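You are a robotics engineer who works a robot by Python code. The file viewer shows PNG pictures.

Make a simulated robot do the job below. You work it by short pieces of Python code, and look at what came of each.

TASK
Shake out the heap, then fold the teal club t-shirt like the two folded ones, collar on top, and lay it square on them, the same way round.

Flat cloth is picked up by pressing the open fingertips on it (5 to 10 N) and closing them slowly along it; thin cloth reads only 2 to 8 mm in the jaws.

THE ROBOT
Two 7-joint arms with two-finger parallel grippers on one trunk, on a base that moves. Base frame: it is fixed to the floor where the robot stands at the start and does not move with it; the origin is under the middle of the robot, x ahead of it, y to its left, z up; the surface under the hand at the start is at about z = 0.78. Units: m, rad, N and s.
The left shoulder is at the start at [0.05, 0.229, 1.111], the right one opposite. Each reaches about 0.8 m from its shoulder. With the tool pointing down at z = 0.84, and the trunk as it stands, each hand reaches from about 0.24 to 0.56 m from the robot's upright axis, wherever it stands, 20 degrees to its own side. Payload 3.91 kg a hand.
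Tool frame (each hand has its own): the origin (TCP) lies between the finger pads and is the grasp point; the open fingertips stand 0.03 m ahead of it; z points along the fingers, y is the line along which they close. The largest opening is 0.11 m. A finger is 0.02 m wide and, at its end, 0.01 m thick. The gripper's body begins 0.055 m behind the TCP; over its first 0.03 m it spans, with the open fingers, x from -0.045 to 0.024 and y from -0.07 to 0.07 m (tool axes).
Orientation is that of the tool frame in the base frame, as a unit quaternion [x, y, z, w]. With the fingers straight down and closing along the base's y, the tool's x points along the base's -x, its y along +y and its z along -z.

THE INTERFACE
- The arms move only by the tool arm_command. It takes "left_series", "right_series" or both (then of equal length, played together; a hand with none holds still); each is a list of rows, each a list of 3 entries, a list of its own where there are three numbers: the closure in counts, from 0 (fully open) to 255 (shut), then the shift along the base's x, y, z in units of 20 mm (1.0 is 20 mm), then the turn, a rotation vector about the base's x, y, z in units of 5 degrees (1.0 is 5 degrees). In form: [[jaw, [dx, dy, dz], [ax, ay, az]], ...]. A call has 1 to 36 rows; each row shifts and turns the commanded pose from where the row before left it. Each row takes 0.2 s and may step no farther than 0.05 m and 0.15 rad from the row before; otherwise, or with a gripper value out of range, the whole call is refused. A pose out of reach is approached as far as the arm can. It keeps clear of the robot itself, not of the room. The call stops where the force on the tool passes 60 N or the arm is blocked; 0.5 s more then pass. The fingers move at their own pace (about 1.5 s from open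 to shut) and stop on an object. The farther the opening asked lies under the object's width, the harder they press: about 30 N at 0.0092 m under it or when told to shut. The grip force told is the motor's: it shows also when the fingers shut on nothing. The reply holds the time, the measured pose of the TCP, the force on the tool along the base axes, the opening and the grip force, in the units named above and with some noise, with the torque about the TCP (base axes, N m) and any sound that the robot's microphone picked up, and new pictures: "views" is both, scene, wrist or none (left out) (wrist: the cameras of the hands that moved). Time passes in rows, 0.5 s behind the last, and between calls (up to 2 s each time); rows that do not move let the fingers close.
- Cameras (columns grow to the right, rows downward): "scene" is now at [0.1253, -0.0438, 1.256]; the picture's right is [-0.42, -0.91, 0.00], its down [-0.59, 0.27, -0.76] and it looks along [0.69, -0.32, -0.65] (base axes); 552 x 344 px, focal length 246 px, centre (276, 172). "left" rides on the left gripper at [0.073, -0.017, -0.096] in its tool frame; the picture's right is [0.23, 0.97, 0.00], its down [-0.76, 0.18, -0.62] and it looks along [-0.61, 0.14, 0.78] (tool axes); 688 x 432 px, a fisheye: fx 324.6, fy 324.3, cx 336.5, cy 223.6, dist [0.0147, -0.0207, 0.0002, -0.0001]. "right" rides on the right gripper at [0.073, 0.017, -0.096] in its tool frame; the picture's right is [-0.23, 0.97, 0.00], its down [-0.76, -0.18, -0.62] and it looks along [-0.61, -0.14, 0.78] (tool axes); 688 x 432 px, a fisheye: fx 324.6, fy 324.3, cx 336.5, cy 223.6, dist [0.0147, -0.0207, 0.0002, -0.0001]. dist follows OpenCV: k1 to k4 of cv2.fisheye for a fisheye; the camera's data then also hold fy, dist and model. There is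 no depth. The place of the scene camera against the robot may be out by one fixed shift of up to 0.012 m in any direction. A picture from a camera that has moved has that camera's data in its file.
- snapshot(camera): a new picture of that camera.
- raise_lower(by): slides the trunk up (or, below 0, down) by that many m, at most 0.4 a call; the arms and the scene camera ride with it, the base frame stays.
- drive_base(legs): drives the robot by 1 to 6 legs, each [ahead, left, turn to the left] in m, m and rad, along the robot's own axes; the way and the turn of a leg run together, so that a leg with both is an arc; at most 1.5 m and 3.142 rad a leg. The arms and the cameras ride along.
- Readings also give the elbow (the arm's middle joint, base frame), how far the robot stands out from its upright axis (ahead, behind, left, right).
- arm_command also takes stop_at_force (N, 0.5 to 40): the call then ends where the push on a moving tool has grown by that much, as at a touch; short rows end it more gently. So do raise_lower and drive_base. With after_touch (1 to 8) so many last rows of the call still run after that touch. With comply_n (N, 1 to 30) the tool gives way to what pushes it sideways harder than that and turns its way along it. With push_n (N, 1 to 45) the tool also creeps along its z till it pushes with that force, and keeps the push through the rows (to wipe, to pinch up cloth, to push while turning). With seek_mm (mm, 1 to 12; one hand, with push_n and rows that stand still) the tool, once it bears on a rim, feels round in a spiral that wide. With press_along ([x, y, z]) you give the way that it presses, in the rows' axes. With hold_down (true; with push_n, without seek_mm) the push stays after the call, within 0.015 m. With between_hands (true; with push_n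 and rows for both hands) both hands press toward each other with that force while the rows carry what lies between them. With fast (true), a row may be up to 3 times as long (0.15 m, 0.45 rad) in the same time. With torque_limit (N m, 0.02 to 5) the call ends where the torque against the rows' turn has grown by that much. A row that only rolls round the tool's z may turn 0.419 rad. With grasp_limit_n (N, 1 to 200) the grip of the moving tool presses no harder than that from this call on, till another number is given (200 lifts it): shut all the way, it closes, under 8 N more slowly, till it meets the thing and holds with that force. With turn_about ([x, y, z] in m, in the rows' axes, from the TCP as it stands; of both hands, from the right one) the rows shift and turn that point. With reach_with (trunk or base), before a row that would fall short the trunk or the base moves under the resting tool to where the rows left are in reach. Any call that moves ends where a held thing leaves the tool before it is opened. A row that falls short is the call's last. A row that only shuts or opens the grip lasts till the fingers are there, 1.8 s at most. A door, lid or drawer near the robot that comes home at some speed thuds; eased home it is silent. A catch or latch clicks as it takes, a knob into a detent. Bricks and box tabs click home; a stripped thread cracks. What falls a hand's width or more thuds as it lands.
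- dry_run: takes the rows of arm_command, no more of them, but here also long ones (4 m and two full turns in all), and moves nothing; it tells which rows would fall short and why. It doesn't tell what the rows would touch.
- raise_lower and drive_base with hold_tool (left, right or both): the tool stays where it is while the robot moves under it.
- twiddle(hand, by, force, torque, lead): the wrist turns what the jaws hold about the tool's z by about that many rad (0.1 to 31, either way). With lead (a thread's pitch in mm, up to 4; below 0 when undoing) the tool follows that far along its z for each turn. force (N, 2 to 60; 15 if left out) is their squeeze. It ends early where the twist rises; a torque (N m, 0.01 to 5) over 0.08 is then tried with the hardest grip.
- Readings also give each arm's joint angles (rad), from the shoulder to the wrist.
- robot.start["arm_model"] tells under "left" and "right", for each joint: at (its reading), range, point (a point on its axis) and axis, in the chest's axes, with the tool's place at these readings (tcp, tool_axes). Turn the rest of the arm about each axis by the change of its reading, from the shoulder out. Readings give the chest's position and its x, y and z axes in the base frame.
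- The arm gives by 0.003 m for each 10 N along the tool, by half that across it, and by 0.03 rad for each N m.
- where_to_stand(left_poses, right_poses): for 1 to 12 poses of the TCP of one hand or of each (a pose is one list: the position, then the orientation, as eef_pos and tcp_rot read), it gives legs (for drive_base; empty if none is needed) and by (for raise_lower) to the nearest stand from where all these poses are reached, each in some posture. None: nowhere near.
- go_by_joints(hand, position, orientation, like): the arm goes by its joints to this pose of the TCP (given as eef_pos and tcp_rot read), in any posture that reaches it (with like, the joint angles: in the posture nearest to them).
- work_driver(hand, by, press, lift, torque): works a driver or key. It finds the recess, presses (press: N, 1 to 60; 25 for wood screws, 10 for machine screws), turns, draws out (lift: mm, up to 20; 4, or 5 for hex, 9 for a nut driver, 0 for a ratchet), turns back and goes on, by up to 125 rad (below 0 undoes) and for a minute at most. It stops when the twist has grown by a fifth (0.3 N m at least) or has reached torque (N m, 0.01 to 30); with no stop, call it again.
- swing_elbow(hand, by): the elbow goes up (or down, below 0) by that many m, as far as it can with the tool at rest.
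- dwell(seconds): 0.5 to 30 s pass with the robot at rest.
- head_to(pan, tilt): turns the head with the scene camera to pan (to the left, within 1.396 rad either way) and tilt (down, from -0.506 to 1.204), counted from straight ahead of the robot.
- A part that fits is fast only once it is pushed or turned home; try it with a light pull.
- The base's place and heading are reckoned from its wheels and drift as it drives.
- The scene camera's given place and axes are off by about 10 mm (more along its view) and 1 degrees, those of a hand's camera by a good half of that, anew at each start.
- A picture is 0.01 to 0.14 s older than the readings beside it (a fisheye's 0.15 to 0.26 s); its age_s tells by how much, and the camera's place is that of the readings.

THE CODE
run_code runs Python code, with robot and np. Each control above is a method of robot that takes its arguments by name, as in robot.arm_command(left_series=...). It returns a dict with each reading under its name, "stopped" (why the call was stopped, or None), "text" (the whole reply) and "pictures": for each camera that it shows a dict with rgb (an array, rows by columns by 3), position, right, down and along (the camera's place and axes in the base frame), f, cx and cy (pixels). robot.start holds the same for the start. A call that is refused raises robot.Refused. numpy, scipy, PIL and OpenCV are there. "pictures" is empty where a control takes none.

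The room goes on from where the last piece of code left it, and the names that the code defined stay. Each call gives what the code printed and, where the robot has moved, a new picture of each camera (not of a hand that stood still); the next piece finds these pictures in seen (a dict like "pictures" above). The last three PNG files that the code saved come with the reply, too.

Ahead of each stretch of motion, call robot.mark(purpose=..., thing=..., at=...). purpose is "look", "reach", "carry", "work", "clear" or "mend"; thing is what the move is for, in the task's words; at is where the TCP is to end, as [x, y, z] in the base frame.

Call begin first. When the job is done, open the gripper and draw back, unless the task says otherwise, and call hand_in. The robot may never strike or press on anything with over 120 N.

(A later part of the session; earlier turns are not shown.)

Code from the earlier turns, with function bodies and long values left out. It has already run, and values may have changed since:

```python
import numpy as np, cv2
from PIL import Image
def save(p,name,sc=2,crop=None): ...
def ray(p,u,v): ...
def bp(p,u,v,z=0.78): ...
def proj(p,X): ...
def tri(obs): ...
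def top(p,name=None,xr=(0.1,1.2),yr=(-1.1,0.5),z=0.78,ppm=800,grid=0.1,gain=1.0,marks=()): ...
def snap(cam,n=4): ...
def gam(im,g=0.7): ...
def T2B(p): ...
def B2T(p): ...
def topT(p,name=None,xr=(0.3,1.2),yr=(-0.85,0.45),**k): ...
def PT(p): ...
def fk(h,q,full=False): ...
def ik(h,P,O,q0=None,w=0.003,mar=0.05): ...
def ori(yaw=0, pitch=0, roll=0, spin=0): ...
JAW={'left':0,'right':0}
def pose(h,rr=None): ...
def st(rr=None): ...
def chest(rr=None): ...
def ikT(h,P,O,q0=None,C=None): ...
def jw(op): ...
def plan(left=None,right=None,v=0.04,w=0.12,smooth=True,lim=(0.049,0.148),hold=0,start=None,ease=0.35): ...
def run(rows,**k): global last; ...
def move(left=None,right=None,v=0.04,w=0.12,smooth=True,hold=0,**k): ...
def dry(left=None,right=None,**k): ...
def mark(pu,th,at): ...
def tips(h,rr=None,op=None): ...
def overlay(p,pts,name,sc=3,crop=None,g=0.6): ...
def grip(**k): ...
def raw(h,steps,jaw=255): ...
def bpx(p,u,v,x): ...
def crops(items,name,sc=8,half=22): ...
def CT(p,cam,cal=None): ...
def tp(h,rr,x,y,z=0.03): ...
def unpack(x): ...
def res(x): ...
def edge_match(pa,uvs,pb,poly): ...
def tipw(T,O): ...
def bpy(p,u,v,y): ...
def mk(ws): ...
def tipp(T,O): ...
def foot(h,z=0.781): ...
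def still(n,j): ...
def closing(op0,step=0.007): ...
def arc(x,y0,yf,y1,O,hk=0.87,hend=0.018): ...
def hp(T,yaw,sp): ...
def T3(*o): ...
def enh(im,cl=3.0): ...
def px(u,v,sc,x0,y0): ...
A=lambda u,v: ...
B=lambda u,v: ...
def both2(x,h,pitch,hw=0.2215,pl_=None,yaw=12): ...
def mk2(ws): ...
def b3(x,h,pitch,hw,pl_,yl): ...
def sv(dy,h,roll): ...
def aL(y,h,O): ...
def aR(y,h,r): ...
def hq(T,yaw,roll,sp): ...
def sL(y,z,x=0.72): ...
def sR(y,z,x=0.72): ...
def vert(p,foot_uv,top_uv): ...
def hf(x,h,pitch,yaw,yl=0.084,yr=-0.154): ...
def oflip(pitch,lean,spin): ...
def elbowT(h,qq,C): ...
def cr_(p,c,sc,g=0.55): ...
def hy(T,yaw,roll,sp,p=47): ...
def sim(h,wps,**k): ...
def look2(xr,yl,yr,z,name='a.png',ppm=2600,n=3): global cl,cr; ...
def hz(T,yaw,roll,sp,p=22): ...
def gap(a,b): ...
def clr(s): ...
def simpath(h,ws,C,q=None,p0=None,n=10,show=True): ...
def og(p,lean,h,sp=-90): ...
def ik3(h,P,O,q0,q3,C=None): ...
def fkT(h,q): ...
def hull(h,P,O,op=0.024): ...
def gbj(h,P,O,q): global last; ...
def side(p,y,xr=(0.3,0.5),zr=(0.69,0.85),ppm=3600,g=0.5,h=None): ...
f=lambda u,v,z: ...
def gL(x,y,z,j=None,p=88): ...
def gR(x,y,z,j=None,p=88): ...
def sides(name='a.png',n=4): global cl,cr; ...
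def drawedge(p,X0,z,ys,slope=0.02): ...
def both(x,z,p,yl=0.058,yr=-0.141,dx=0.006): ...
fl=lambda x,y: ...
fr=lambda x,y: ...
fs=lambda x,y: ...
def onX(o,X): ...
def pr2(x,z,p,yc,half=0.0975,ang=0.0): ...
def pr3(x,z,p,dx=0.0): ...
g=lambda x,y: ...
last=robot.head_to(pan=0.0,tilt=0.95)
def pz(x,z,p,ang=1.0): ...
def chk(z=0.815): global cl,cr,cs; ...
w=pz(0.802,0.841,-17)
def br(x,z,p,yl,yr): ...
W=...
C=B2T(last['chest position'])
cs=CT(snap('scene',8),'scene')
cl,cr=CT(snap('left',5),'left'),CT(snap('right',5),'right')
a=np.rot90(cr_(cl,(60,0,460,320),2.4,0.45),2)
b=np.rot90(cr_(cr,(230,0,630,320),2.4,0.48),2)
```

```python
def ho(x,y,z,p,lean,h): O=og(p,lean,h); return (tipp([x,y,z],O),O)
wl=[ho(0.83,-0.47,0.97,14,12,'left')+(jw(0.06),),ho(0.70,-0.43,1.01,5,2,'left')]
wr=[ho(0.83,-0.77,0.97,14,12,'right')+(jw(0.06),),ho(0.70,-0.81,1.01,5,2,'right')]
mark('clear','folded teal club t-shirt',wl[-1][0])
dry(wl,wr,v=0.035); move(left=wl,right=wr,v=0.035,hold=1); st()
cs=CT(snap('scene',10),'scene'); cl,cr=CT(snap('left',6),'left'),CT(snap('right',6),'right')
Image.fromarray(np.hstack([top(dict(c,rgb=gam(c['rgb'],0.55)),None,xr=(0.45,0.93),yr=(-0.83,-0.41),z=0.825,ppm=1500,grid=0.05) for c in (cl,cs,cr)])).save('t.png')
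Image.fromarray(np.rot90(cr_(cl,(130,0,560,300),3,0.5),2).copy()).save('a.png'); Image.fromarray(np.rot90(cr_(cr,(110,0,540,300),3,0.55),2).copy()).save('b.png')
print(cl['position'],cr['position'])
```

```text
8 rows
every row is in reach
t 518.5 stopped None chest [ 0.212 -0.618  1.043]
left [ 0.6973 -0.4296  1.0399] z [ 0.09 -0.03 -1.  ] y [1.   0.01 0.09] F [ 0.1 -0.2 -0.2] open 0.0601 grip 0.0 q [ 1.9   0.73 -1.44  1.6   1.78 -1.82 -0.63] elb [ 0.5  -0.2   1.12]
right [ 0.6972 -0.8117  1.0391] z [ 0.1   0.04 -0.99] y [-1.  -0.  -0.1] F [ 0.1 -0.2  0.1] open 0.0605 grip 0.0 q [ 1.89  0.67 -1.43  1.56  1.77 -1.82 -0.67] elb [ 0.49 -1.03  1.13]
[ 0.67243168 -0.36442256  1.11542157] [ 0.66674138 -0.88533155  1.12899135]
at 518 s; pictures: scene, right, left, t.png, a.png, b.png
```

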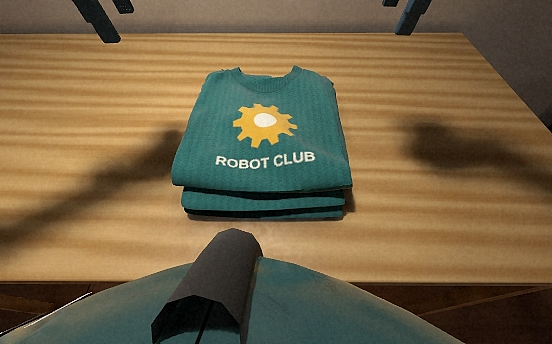

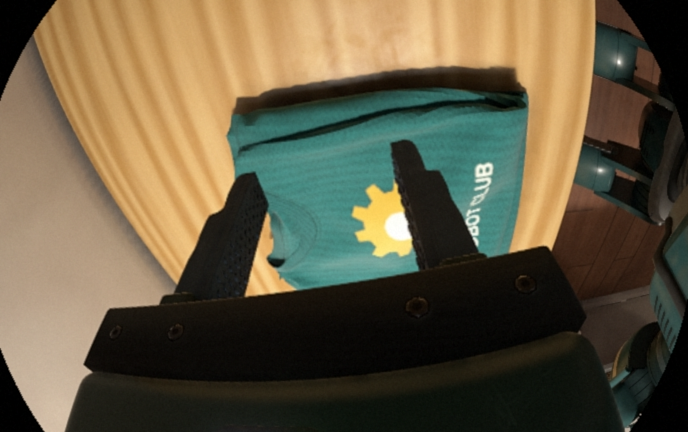

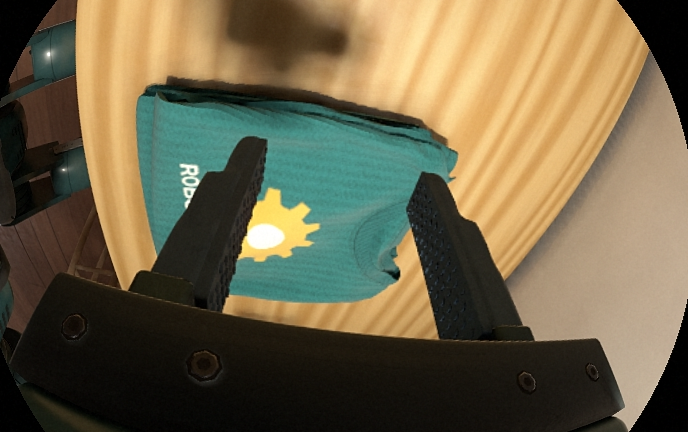

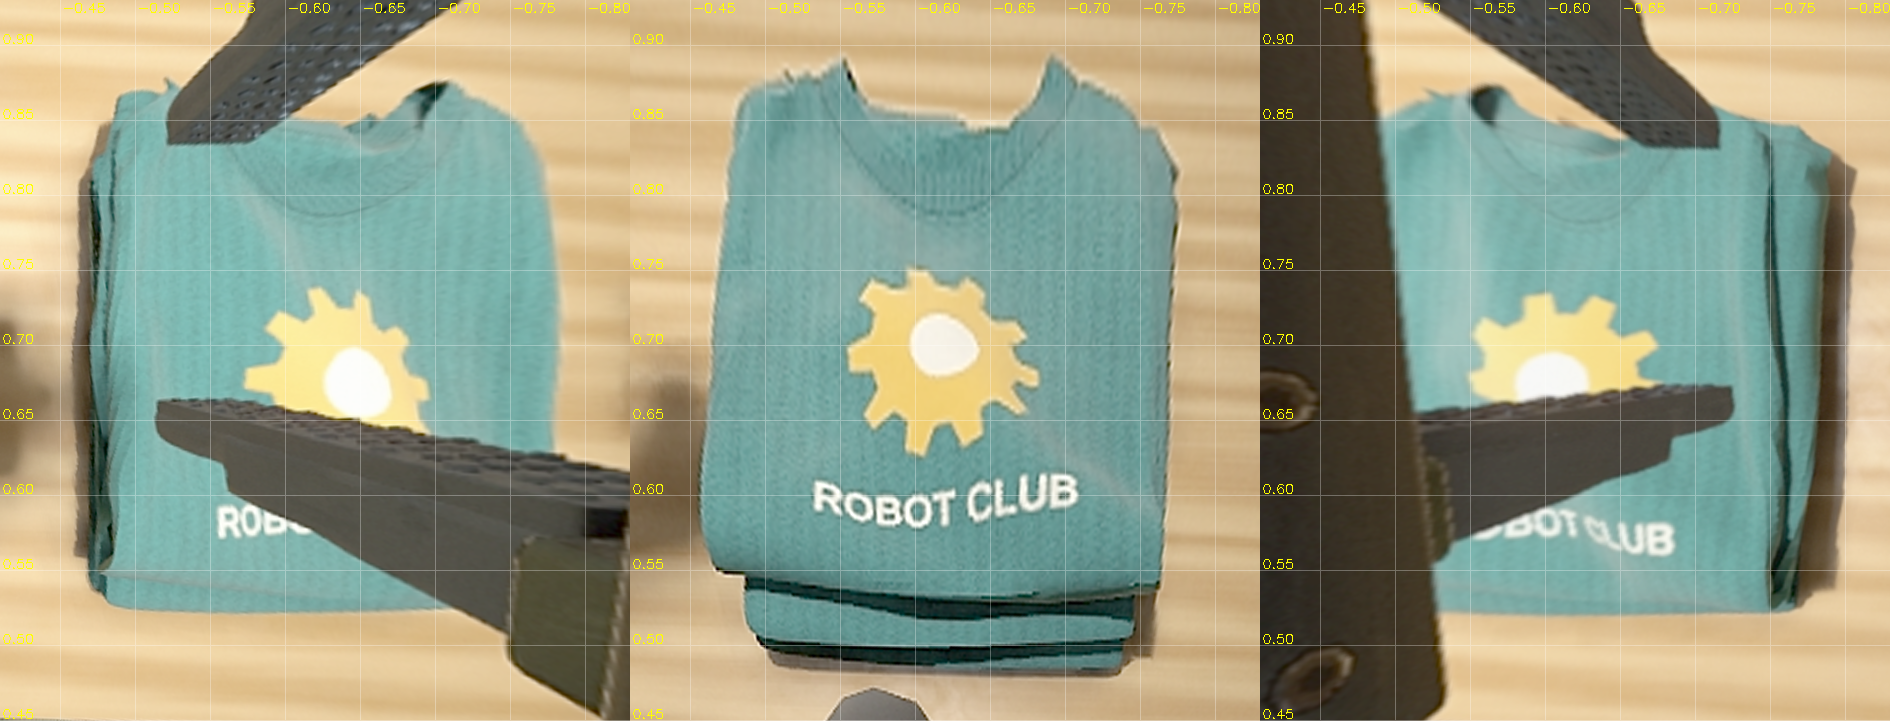

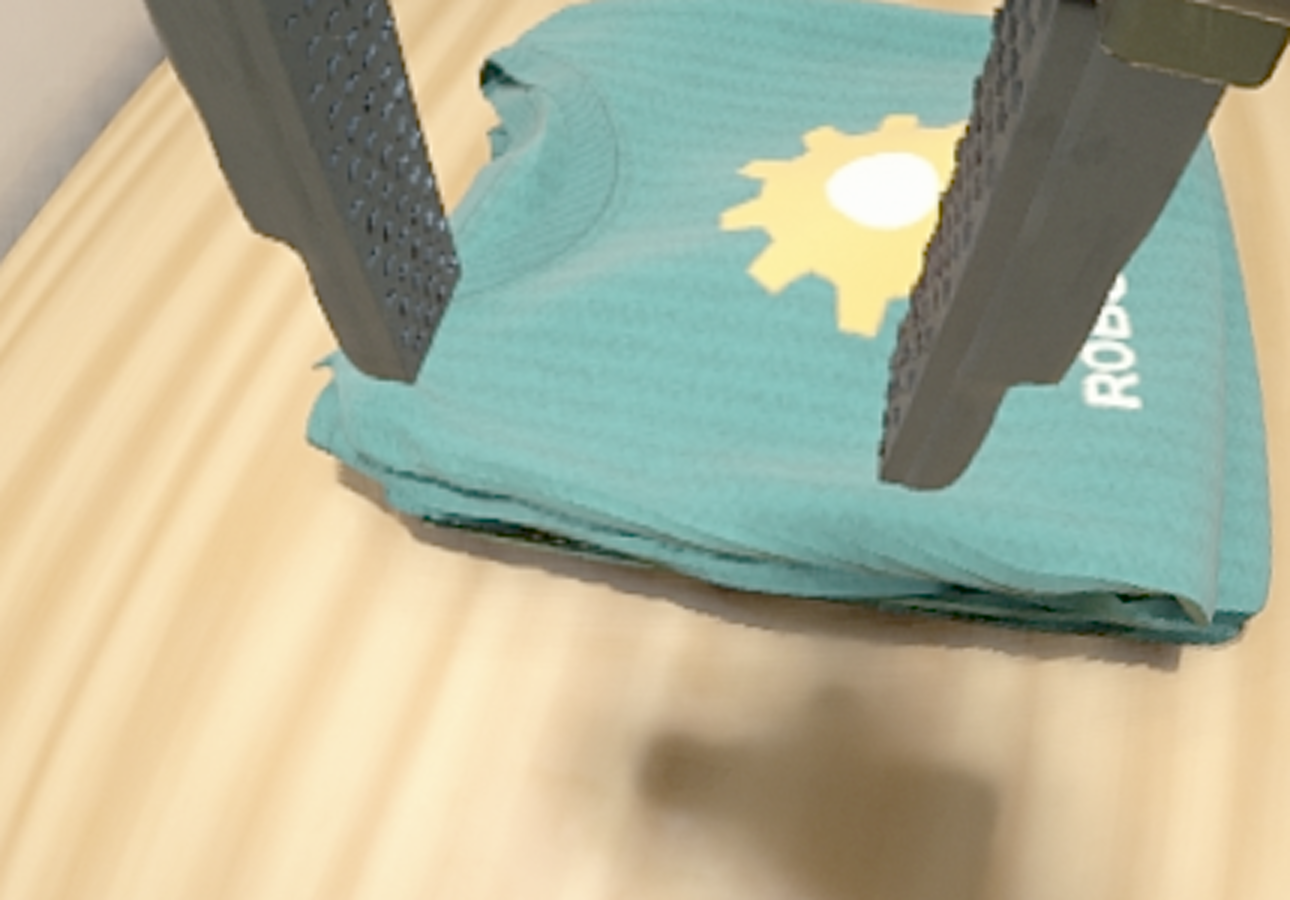

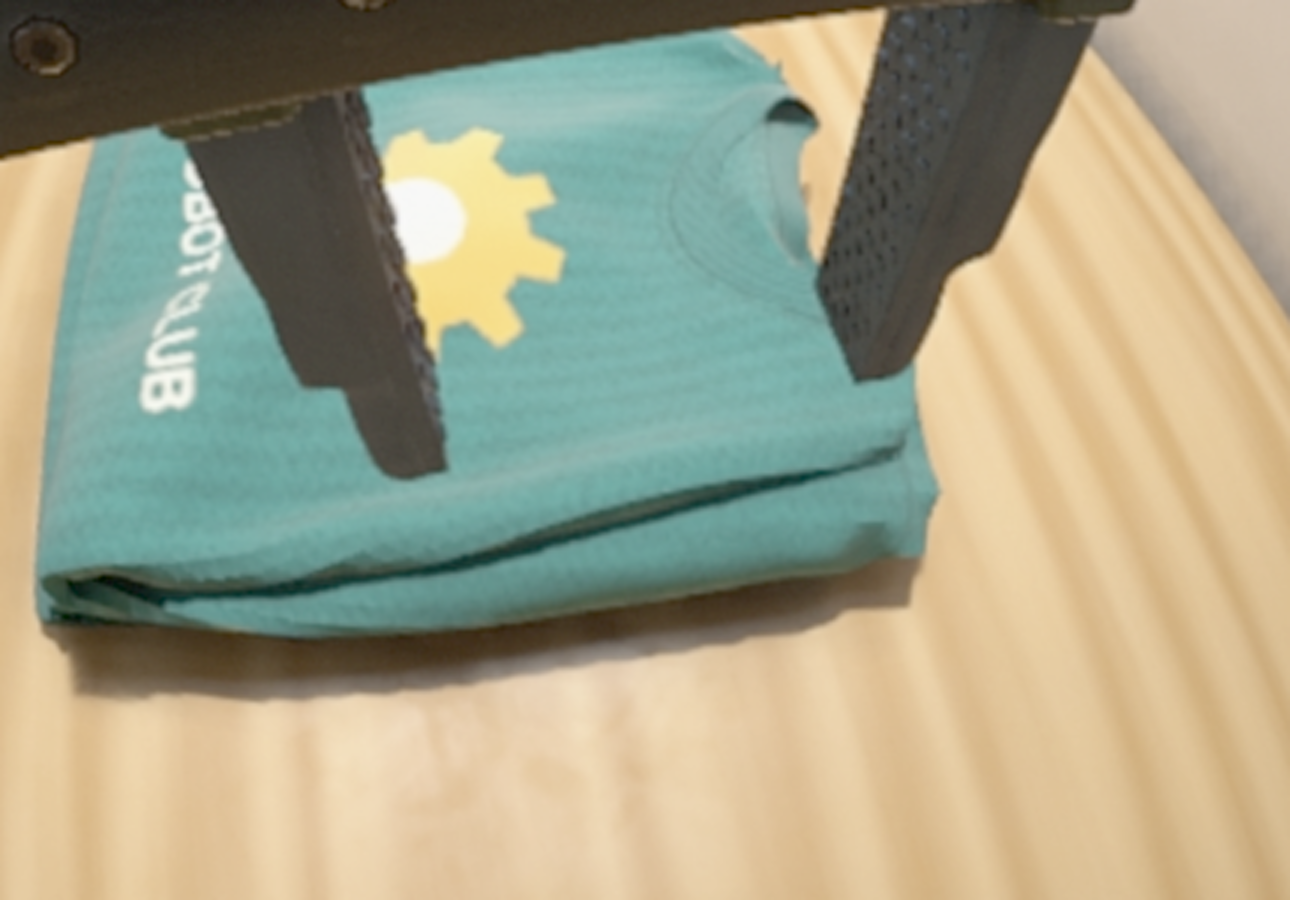

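```python
def wp(c,u,v,x0,z=0.825,ppm=1500,xr=0.93,yl=-0.41):
    P=np.array([xr-v/ppm,yl-(u-x0)/ppm,z]); uv=proj(c,P); return (c,uv[0],uv[1])
L_=lambda u,v:wp(cl,u,v,0); S_=lambda u,v:wp(cs,u,v,630); R_=lambda u,v:wp(cr,u,v,1260)
print('gear c',T3(L_(357,382),S_(944,345),R_(1553,387)))
print('tooth UL',T3(L_(273,320),S_(866,287),R_(1480,325)))
print('tooth top-left',T3(L_(317,289),S_(917,269),R_(1541,294)))
print('tooth top-right',T3(L_(362,293),S_(975,280),R_(1603,301)))
print('tooth L',T3(L_(245,379),S_(849,359)))
print('collar low',T3(L_(330,216),S_(940,218),R_(1592,222)))
print('R of ROBOT',T3(L_(220,538),S_(815,508)))
print('B end',T3(S_(1077,505),R_(1670,554)))
print('neckR',T3(L_(447,83),S_(1052,57)),'neckL',T3(S_(843,58),R_(1497,86)))
print('fold L',T3(L_(100,573),S_(716,571)),'fold R',T3(S_(1159,588),R_(1770,598)))
print('hem L',T3(L_(117,95),S_(740,92)),'hem R',T3(S_(1178,165),R_(1830,152)))
# dense height by photo-consistency
from scipy.ndimage import gaussian_filter
def gray(c,z):
    im=top(c,None,xr=(0.5,0.9),yr=(-0.8,-0.45),z=z,ppm=1000,grid=0).astype(float); g=im[...,0]/(im.sum(2)+5); return g
zs=np.arange(0.80,0.875,0.003); cost=[]
for z in zs:
    a,b,c_=[gray(c,z) for c in (cl,cs,cr)]
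    n=lambda g:(g-gaussian_filter(g,12))
    a,b,c_=n(a),n(b),n(c_)
    ncc=lambda p,q:gaussian_filter(p*q,9)/np.sqrt(gaussian_filter(p*p,9)*gaussian_filter(q*q,9)+1e-9)
    cost.append(np.maximum(ncc(a,b),ncc(b,c_)))
cost=np.array(cost); H=zs[cost.argmax(0)]; Q=cost.max(0)
for r in range(140,340,20): print('%.2f'%(0.9-r/1000),' '.join(('%.3f'%H[r,c] if Q[r,c]>0.8 else '  -  ') for c in range(70,280,20)))
```

```text
gear c (array([ 0.6736, -0.6234,  0.8482]), array([0.0021, 0.0029, 0.0031]))
tooth UL (array([ 0.7123, -0.5744,  0.8453]), array([0.0018, 0.003 , 0.0033]))
tooth top-left (array([ 0.7328, -0.6063,  0.8387]), array([0.0025, 0.0035, 0.0032]))
tooth top-right (array([ 0.7309, -0.642 ,  0.8332]), array([0.0021, 0.0026, 0.0038]))
tooth L (array([ 0.6761, -0.5606,  0.8404]), array([0.0017, 0.0017]))
collar low (array([ 0.7842, -0.624 ,  0.8248]), array([0.0046, 0.0073, 0.0055]))
R of ROBOT (array([ 0.5773, -0.541 ,  0.8456]), array([0.0022, 0.0022]))
B end (array([ 0.5708, -0.7022,  0.8537]), array([0.0002, 0.0002]))
neckR (array([ 0.8632, -0.6884,  0.842 ]), array([0.0004, 0.0004])) neckL (array([ 0.8805, -0.5568,  0.8238]), array([0.0076, 0.0076]))
fold L (array([ 0.5482, -0.4722,  0.83  ]), array([0.0032, 0.0032])) fold R (array([ 0.5339, -0.7568,  0.8347]), array([0.003, 0.003]))
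hem L (array([ 0.8631, -0.4855,  0.8293]), array([0.0008, 0.0008])) hem R (array([ 0.8391, -0.7829,  0.8094]), array([0.0026, 0.0026]))
0.76   -     -     -   0.845   -     -     -     -     -     -     -  
0.74   -     -   0.848 0.845   -     -     -   0.836   -     -     -  
0.72   -     -   0.848   -     -     -     -     -     -     -     -  
0.70   -     -     -     -     -     -     -   0.857   -   0.833   -  
0.68   -     -     -     -   0.851 0.842 0.842 0.833   -     -     -  
0.66   -     -     -     -     -     -   0.851   -     -     -     -  
0.64   -     -     -     -     -     -     -     -     -     -     -  
0.62   -     -     -     -     -     -     -     -     -     -     -  
0.60   -     -     -     -     -     -     -     -     -     -     -  
0.58   -     -     -     -     -     -     -     -     -     -     -
at 518 s; pictures: none, as the robot has not moved
```

```python
wl=[ho(0.64,-0.54,0.90,0,16,'left')+(jw(0.085),),ho(0.622,-0.572,0.86,0,20,'left'),ho(0.622,-0.572,0.826,0,20,'left')]
wr=[ho(0.64,-0.705,0.90,0,16,'right')+(jw(0.085),),ho(0.622,-0.672,0.86,0,20,'right'),ho(0.622,-0.672,0.826,0,20,'right')]
print([gap(a,b) for a,b in zip(wl,wr)]); dry(wl,wr,v=0.025)
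mark('work','folded teal club t-shirt (pat flat)',wl[-1][0])
move(left=wl,right=wr,v=0.022)
run({'left_series':still(5,JAW['left']),'right_series':still(5,JAW['right'])},push_n=8,press_along=[0,0,-1]); st()
print(tips('left')[:,2].min(),tips('right')[:,2].min())
c1=CT(snap('scene',6),'scene'); save(gam(c1['rgb'],0.55),'s.png',4,crop=(130,10,410,235))
```

```text
[np.float64(0.125), np.float64(0.074), np.float64(0.074)]
10 rows
every row is in reach
t 522.6 stopped None chest [ 0.211 -0.618  1.043]
left [ 0.6218 -0.5617  0.8561] z [ 0.   -0.35 -0.94] y [ 1.   -0.    0.01] F [-0.6 -0.8  8.2] open 0.0851 grip 0.0 q [ 1.49  0.7  -1.51  1.97  1.62 -1.26 -0.29] elb [ 0.52 -0.21  1.02]
right [ 0.6215 -0.6816  0.8555] z [-0.01  0.34 -0.94] y [-1.    0.    0.01] F [0.4 0.6 8.3] open 0.0851 grip 0.1 q [ 1.49  0.65 -1.51  1.93  1.64 -1.27 -0.33] elb [ 0.51 -1.03  1.02]
0.8241661475104379 0.823518467466815
at 523 s; pictures: scene, right, left, s.png
```

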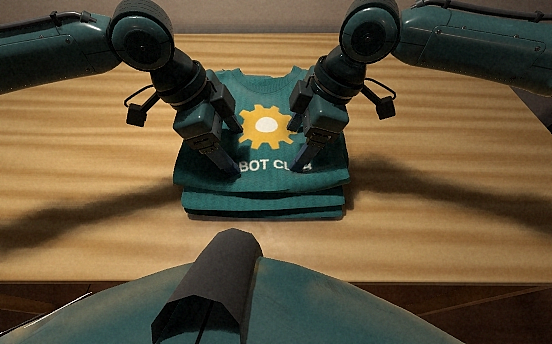

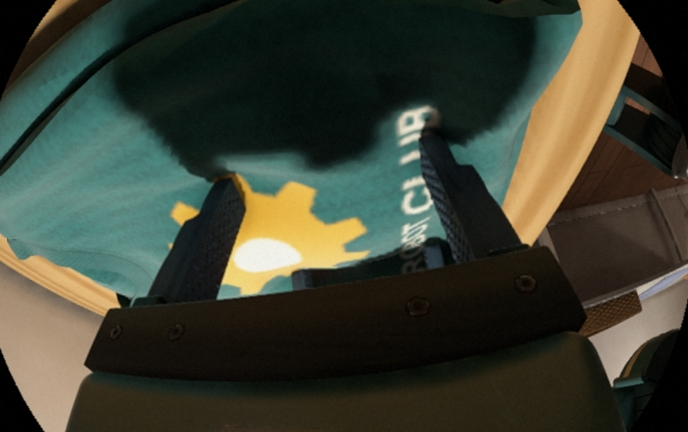

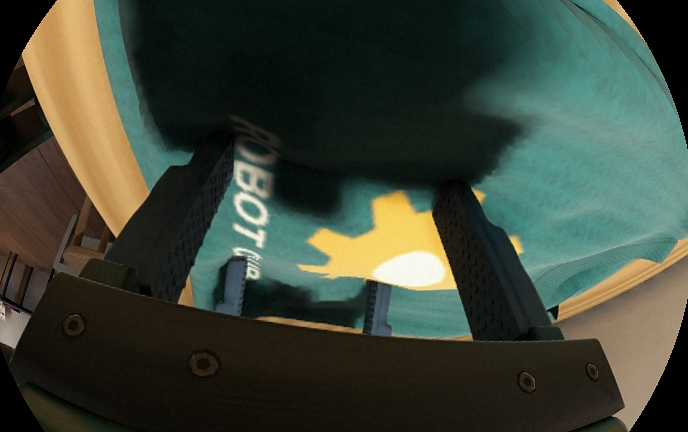

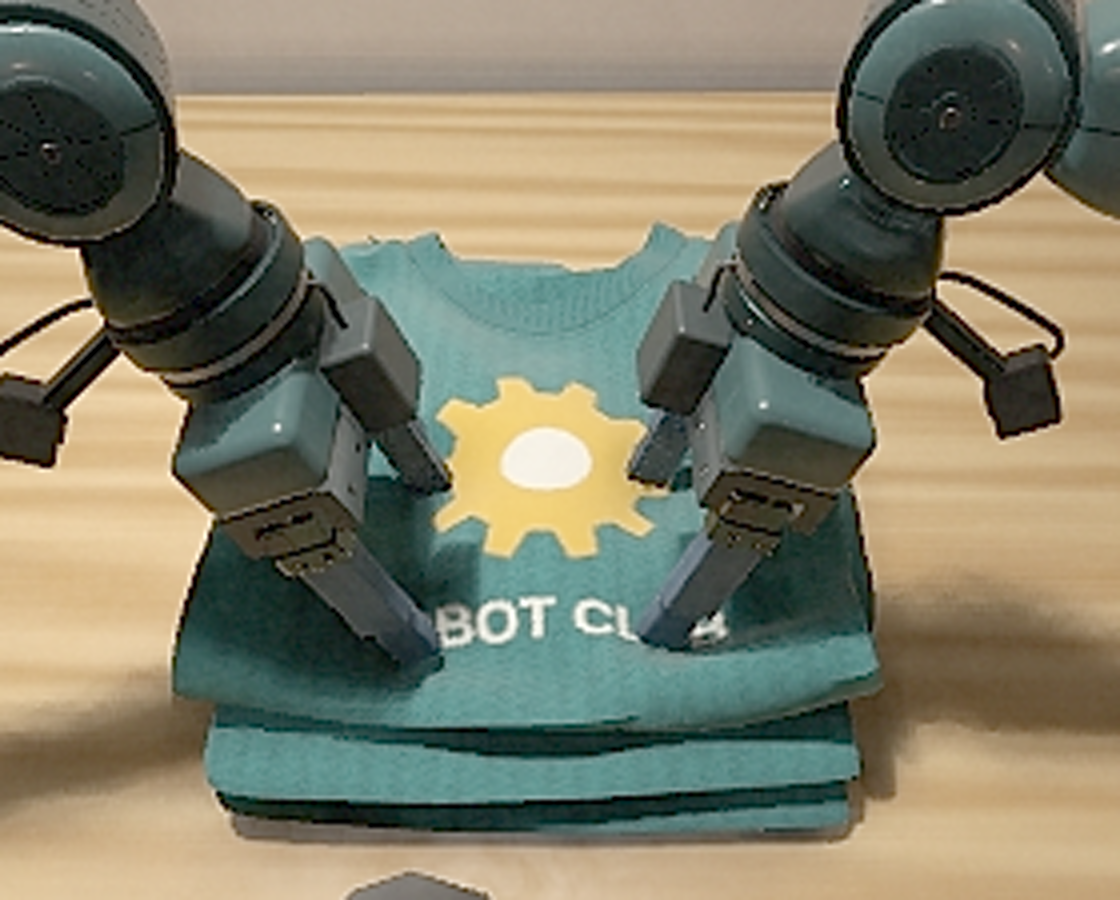

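```python
mark('clear','folded teal club t-shirt',[0.70,-0.43,1.01])
wl=[ho(0.622,-0.572,0.88,0,20,'left'),ho(0.70,-0.43,1.01,5,2,'left')]
wr=[ho(0.622,-0.672,0.88,0,20,'right'),ho(0.70,-0.81,1.01,5,2,'right')]
r=move(left=wl,right=wr,v=0.025,hold=1)
st()
import inspect
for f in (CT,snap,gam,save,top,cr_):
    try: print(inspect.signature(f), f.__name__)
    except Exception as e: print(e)
```

```text
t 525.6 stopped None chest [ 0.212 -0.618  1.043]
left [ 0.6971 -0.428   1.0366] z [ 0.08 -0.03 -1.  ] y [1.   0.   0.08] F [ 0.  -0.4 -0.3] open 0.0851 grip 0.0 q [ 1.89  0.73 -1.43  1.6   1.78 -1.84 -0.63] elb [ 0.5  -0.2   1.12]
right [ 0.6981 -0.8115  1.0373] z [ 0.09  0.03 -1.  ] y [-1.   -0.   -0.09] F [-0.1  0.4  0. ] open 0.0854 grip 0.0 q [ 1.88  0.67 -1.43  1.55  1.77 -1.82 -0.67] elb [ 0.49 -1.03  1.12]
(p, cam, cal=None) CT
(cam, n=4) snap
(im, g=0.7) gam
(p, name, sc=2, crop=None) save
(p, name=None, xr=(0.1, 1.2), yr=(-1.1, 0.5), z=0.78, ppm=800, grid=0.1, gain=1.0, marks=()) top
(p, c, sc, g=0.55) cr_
at 526 s; pictures: scene, right, left
```

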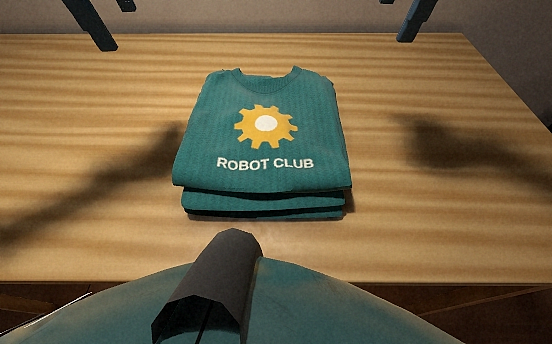

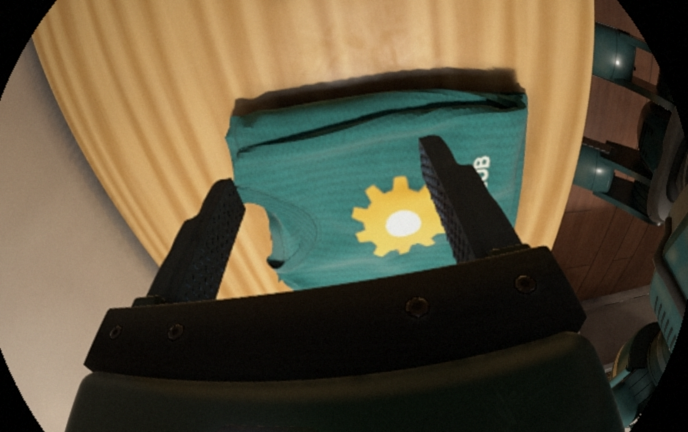

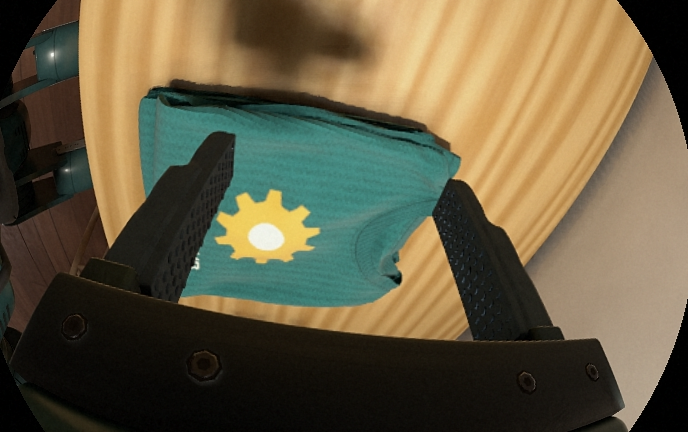

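```python
cs=CT(snap('scene',8),'scene')
save(cs,'fin_scene.png',sc=4,crop=(150,45,390,240))
top(cs,'fin_top.png',xr=(0.42,0.98),yr=(-0.90,-0.34),z=0.83,ppm=1400,grid=0.05,gain=1.4)
cl=CT(snap('left',4),'left'); cr=CT(snap('right',4),'right')
import PIL.Image as I
a=np.hstack([gam(cl['rgb'],0.6),gam(cr['rgb'],0.6)])
I.fromarray(np.clip(a,0,255).astype('uint8')).save('fin_w.png')
```

```text
at 526 s; pictures: fin_scene.png, fin_top.png, fin_w.png
```

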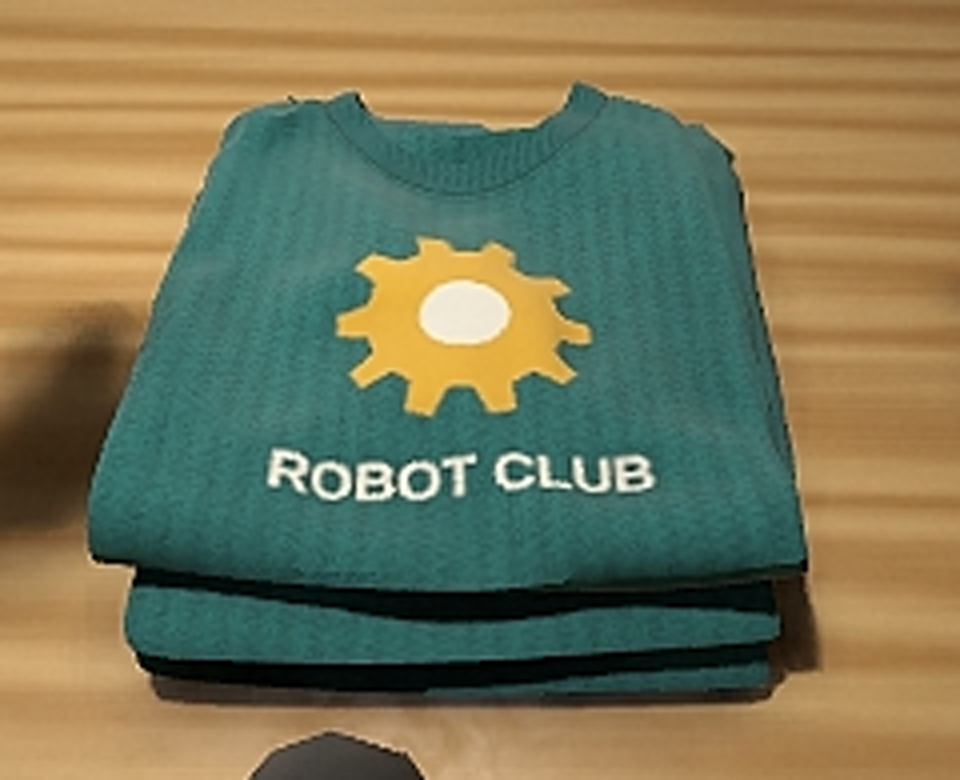

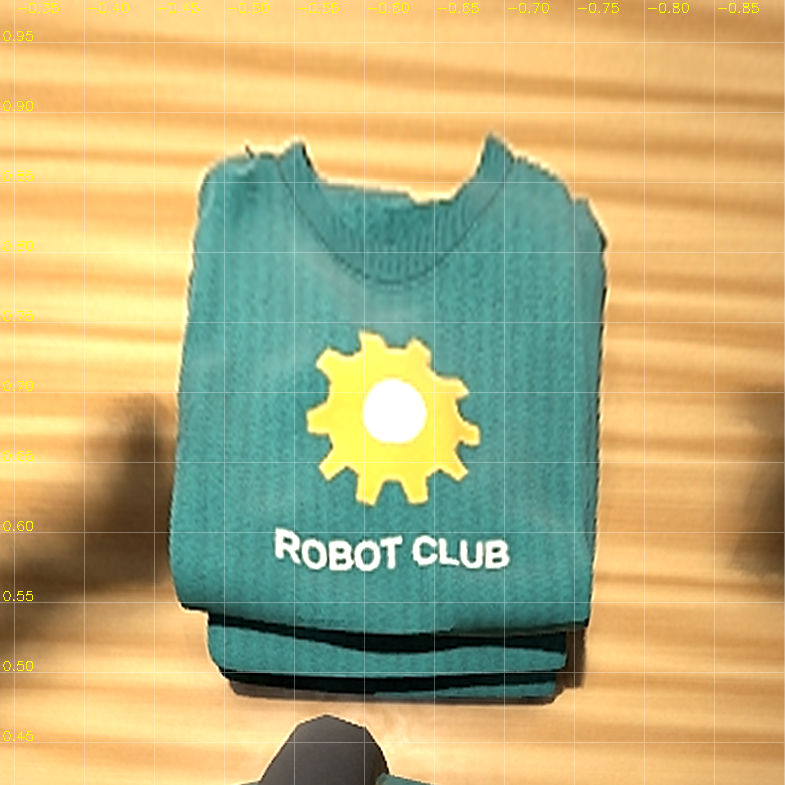

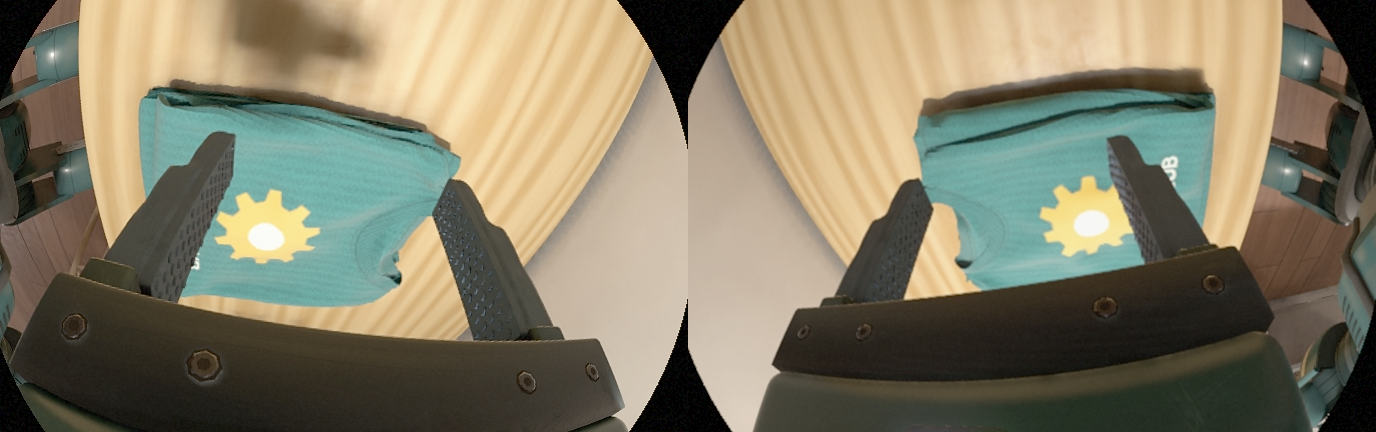

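Request:
hand_in()

```text
Handed in.
```

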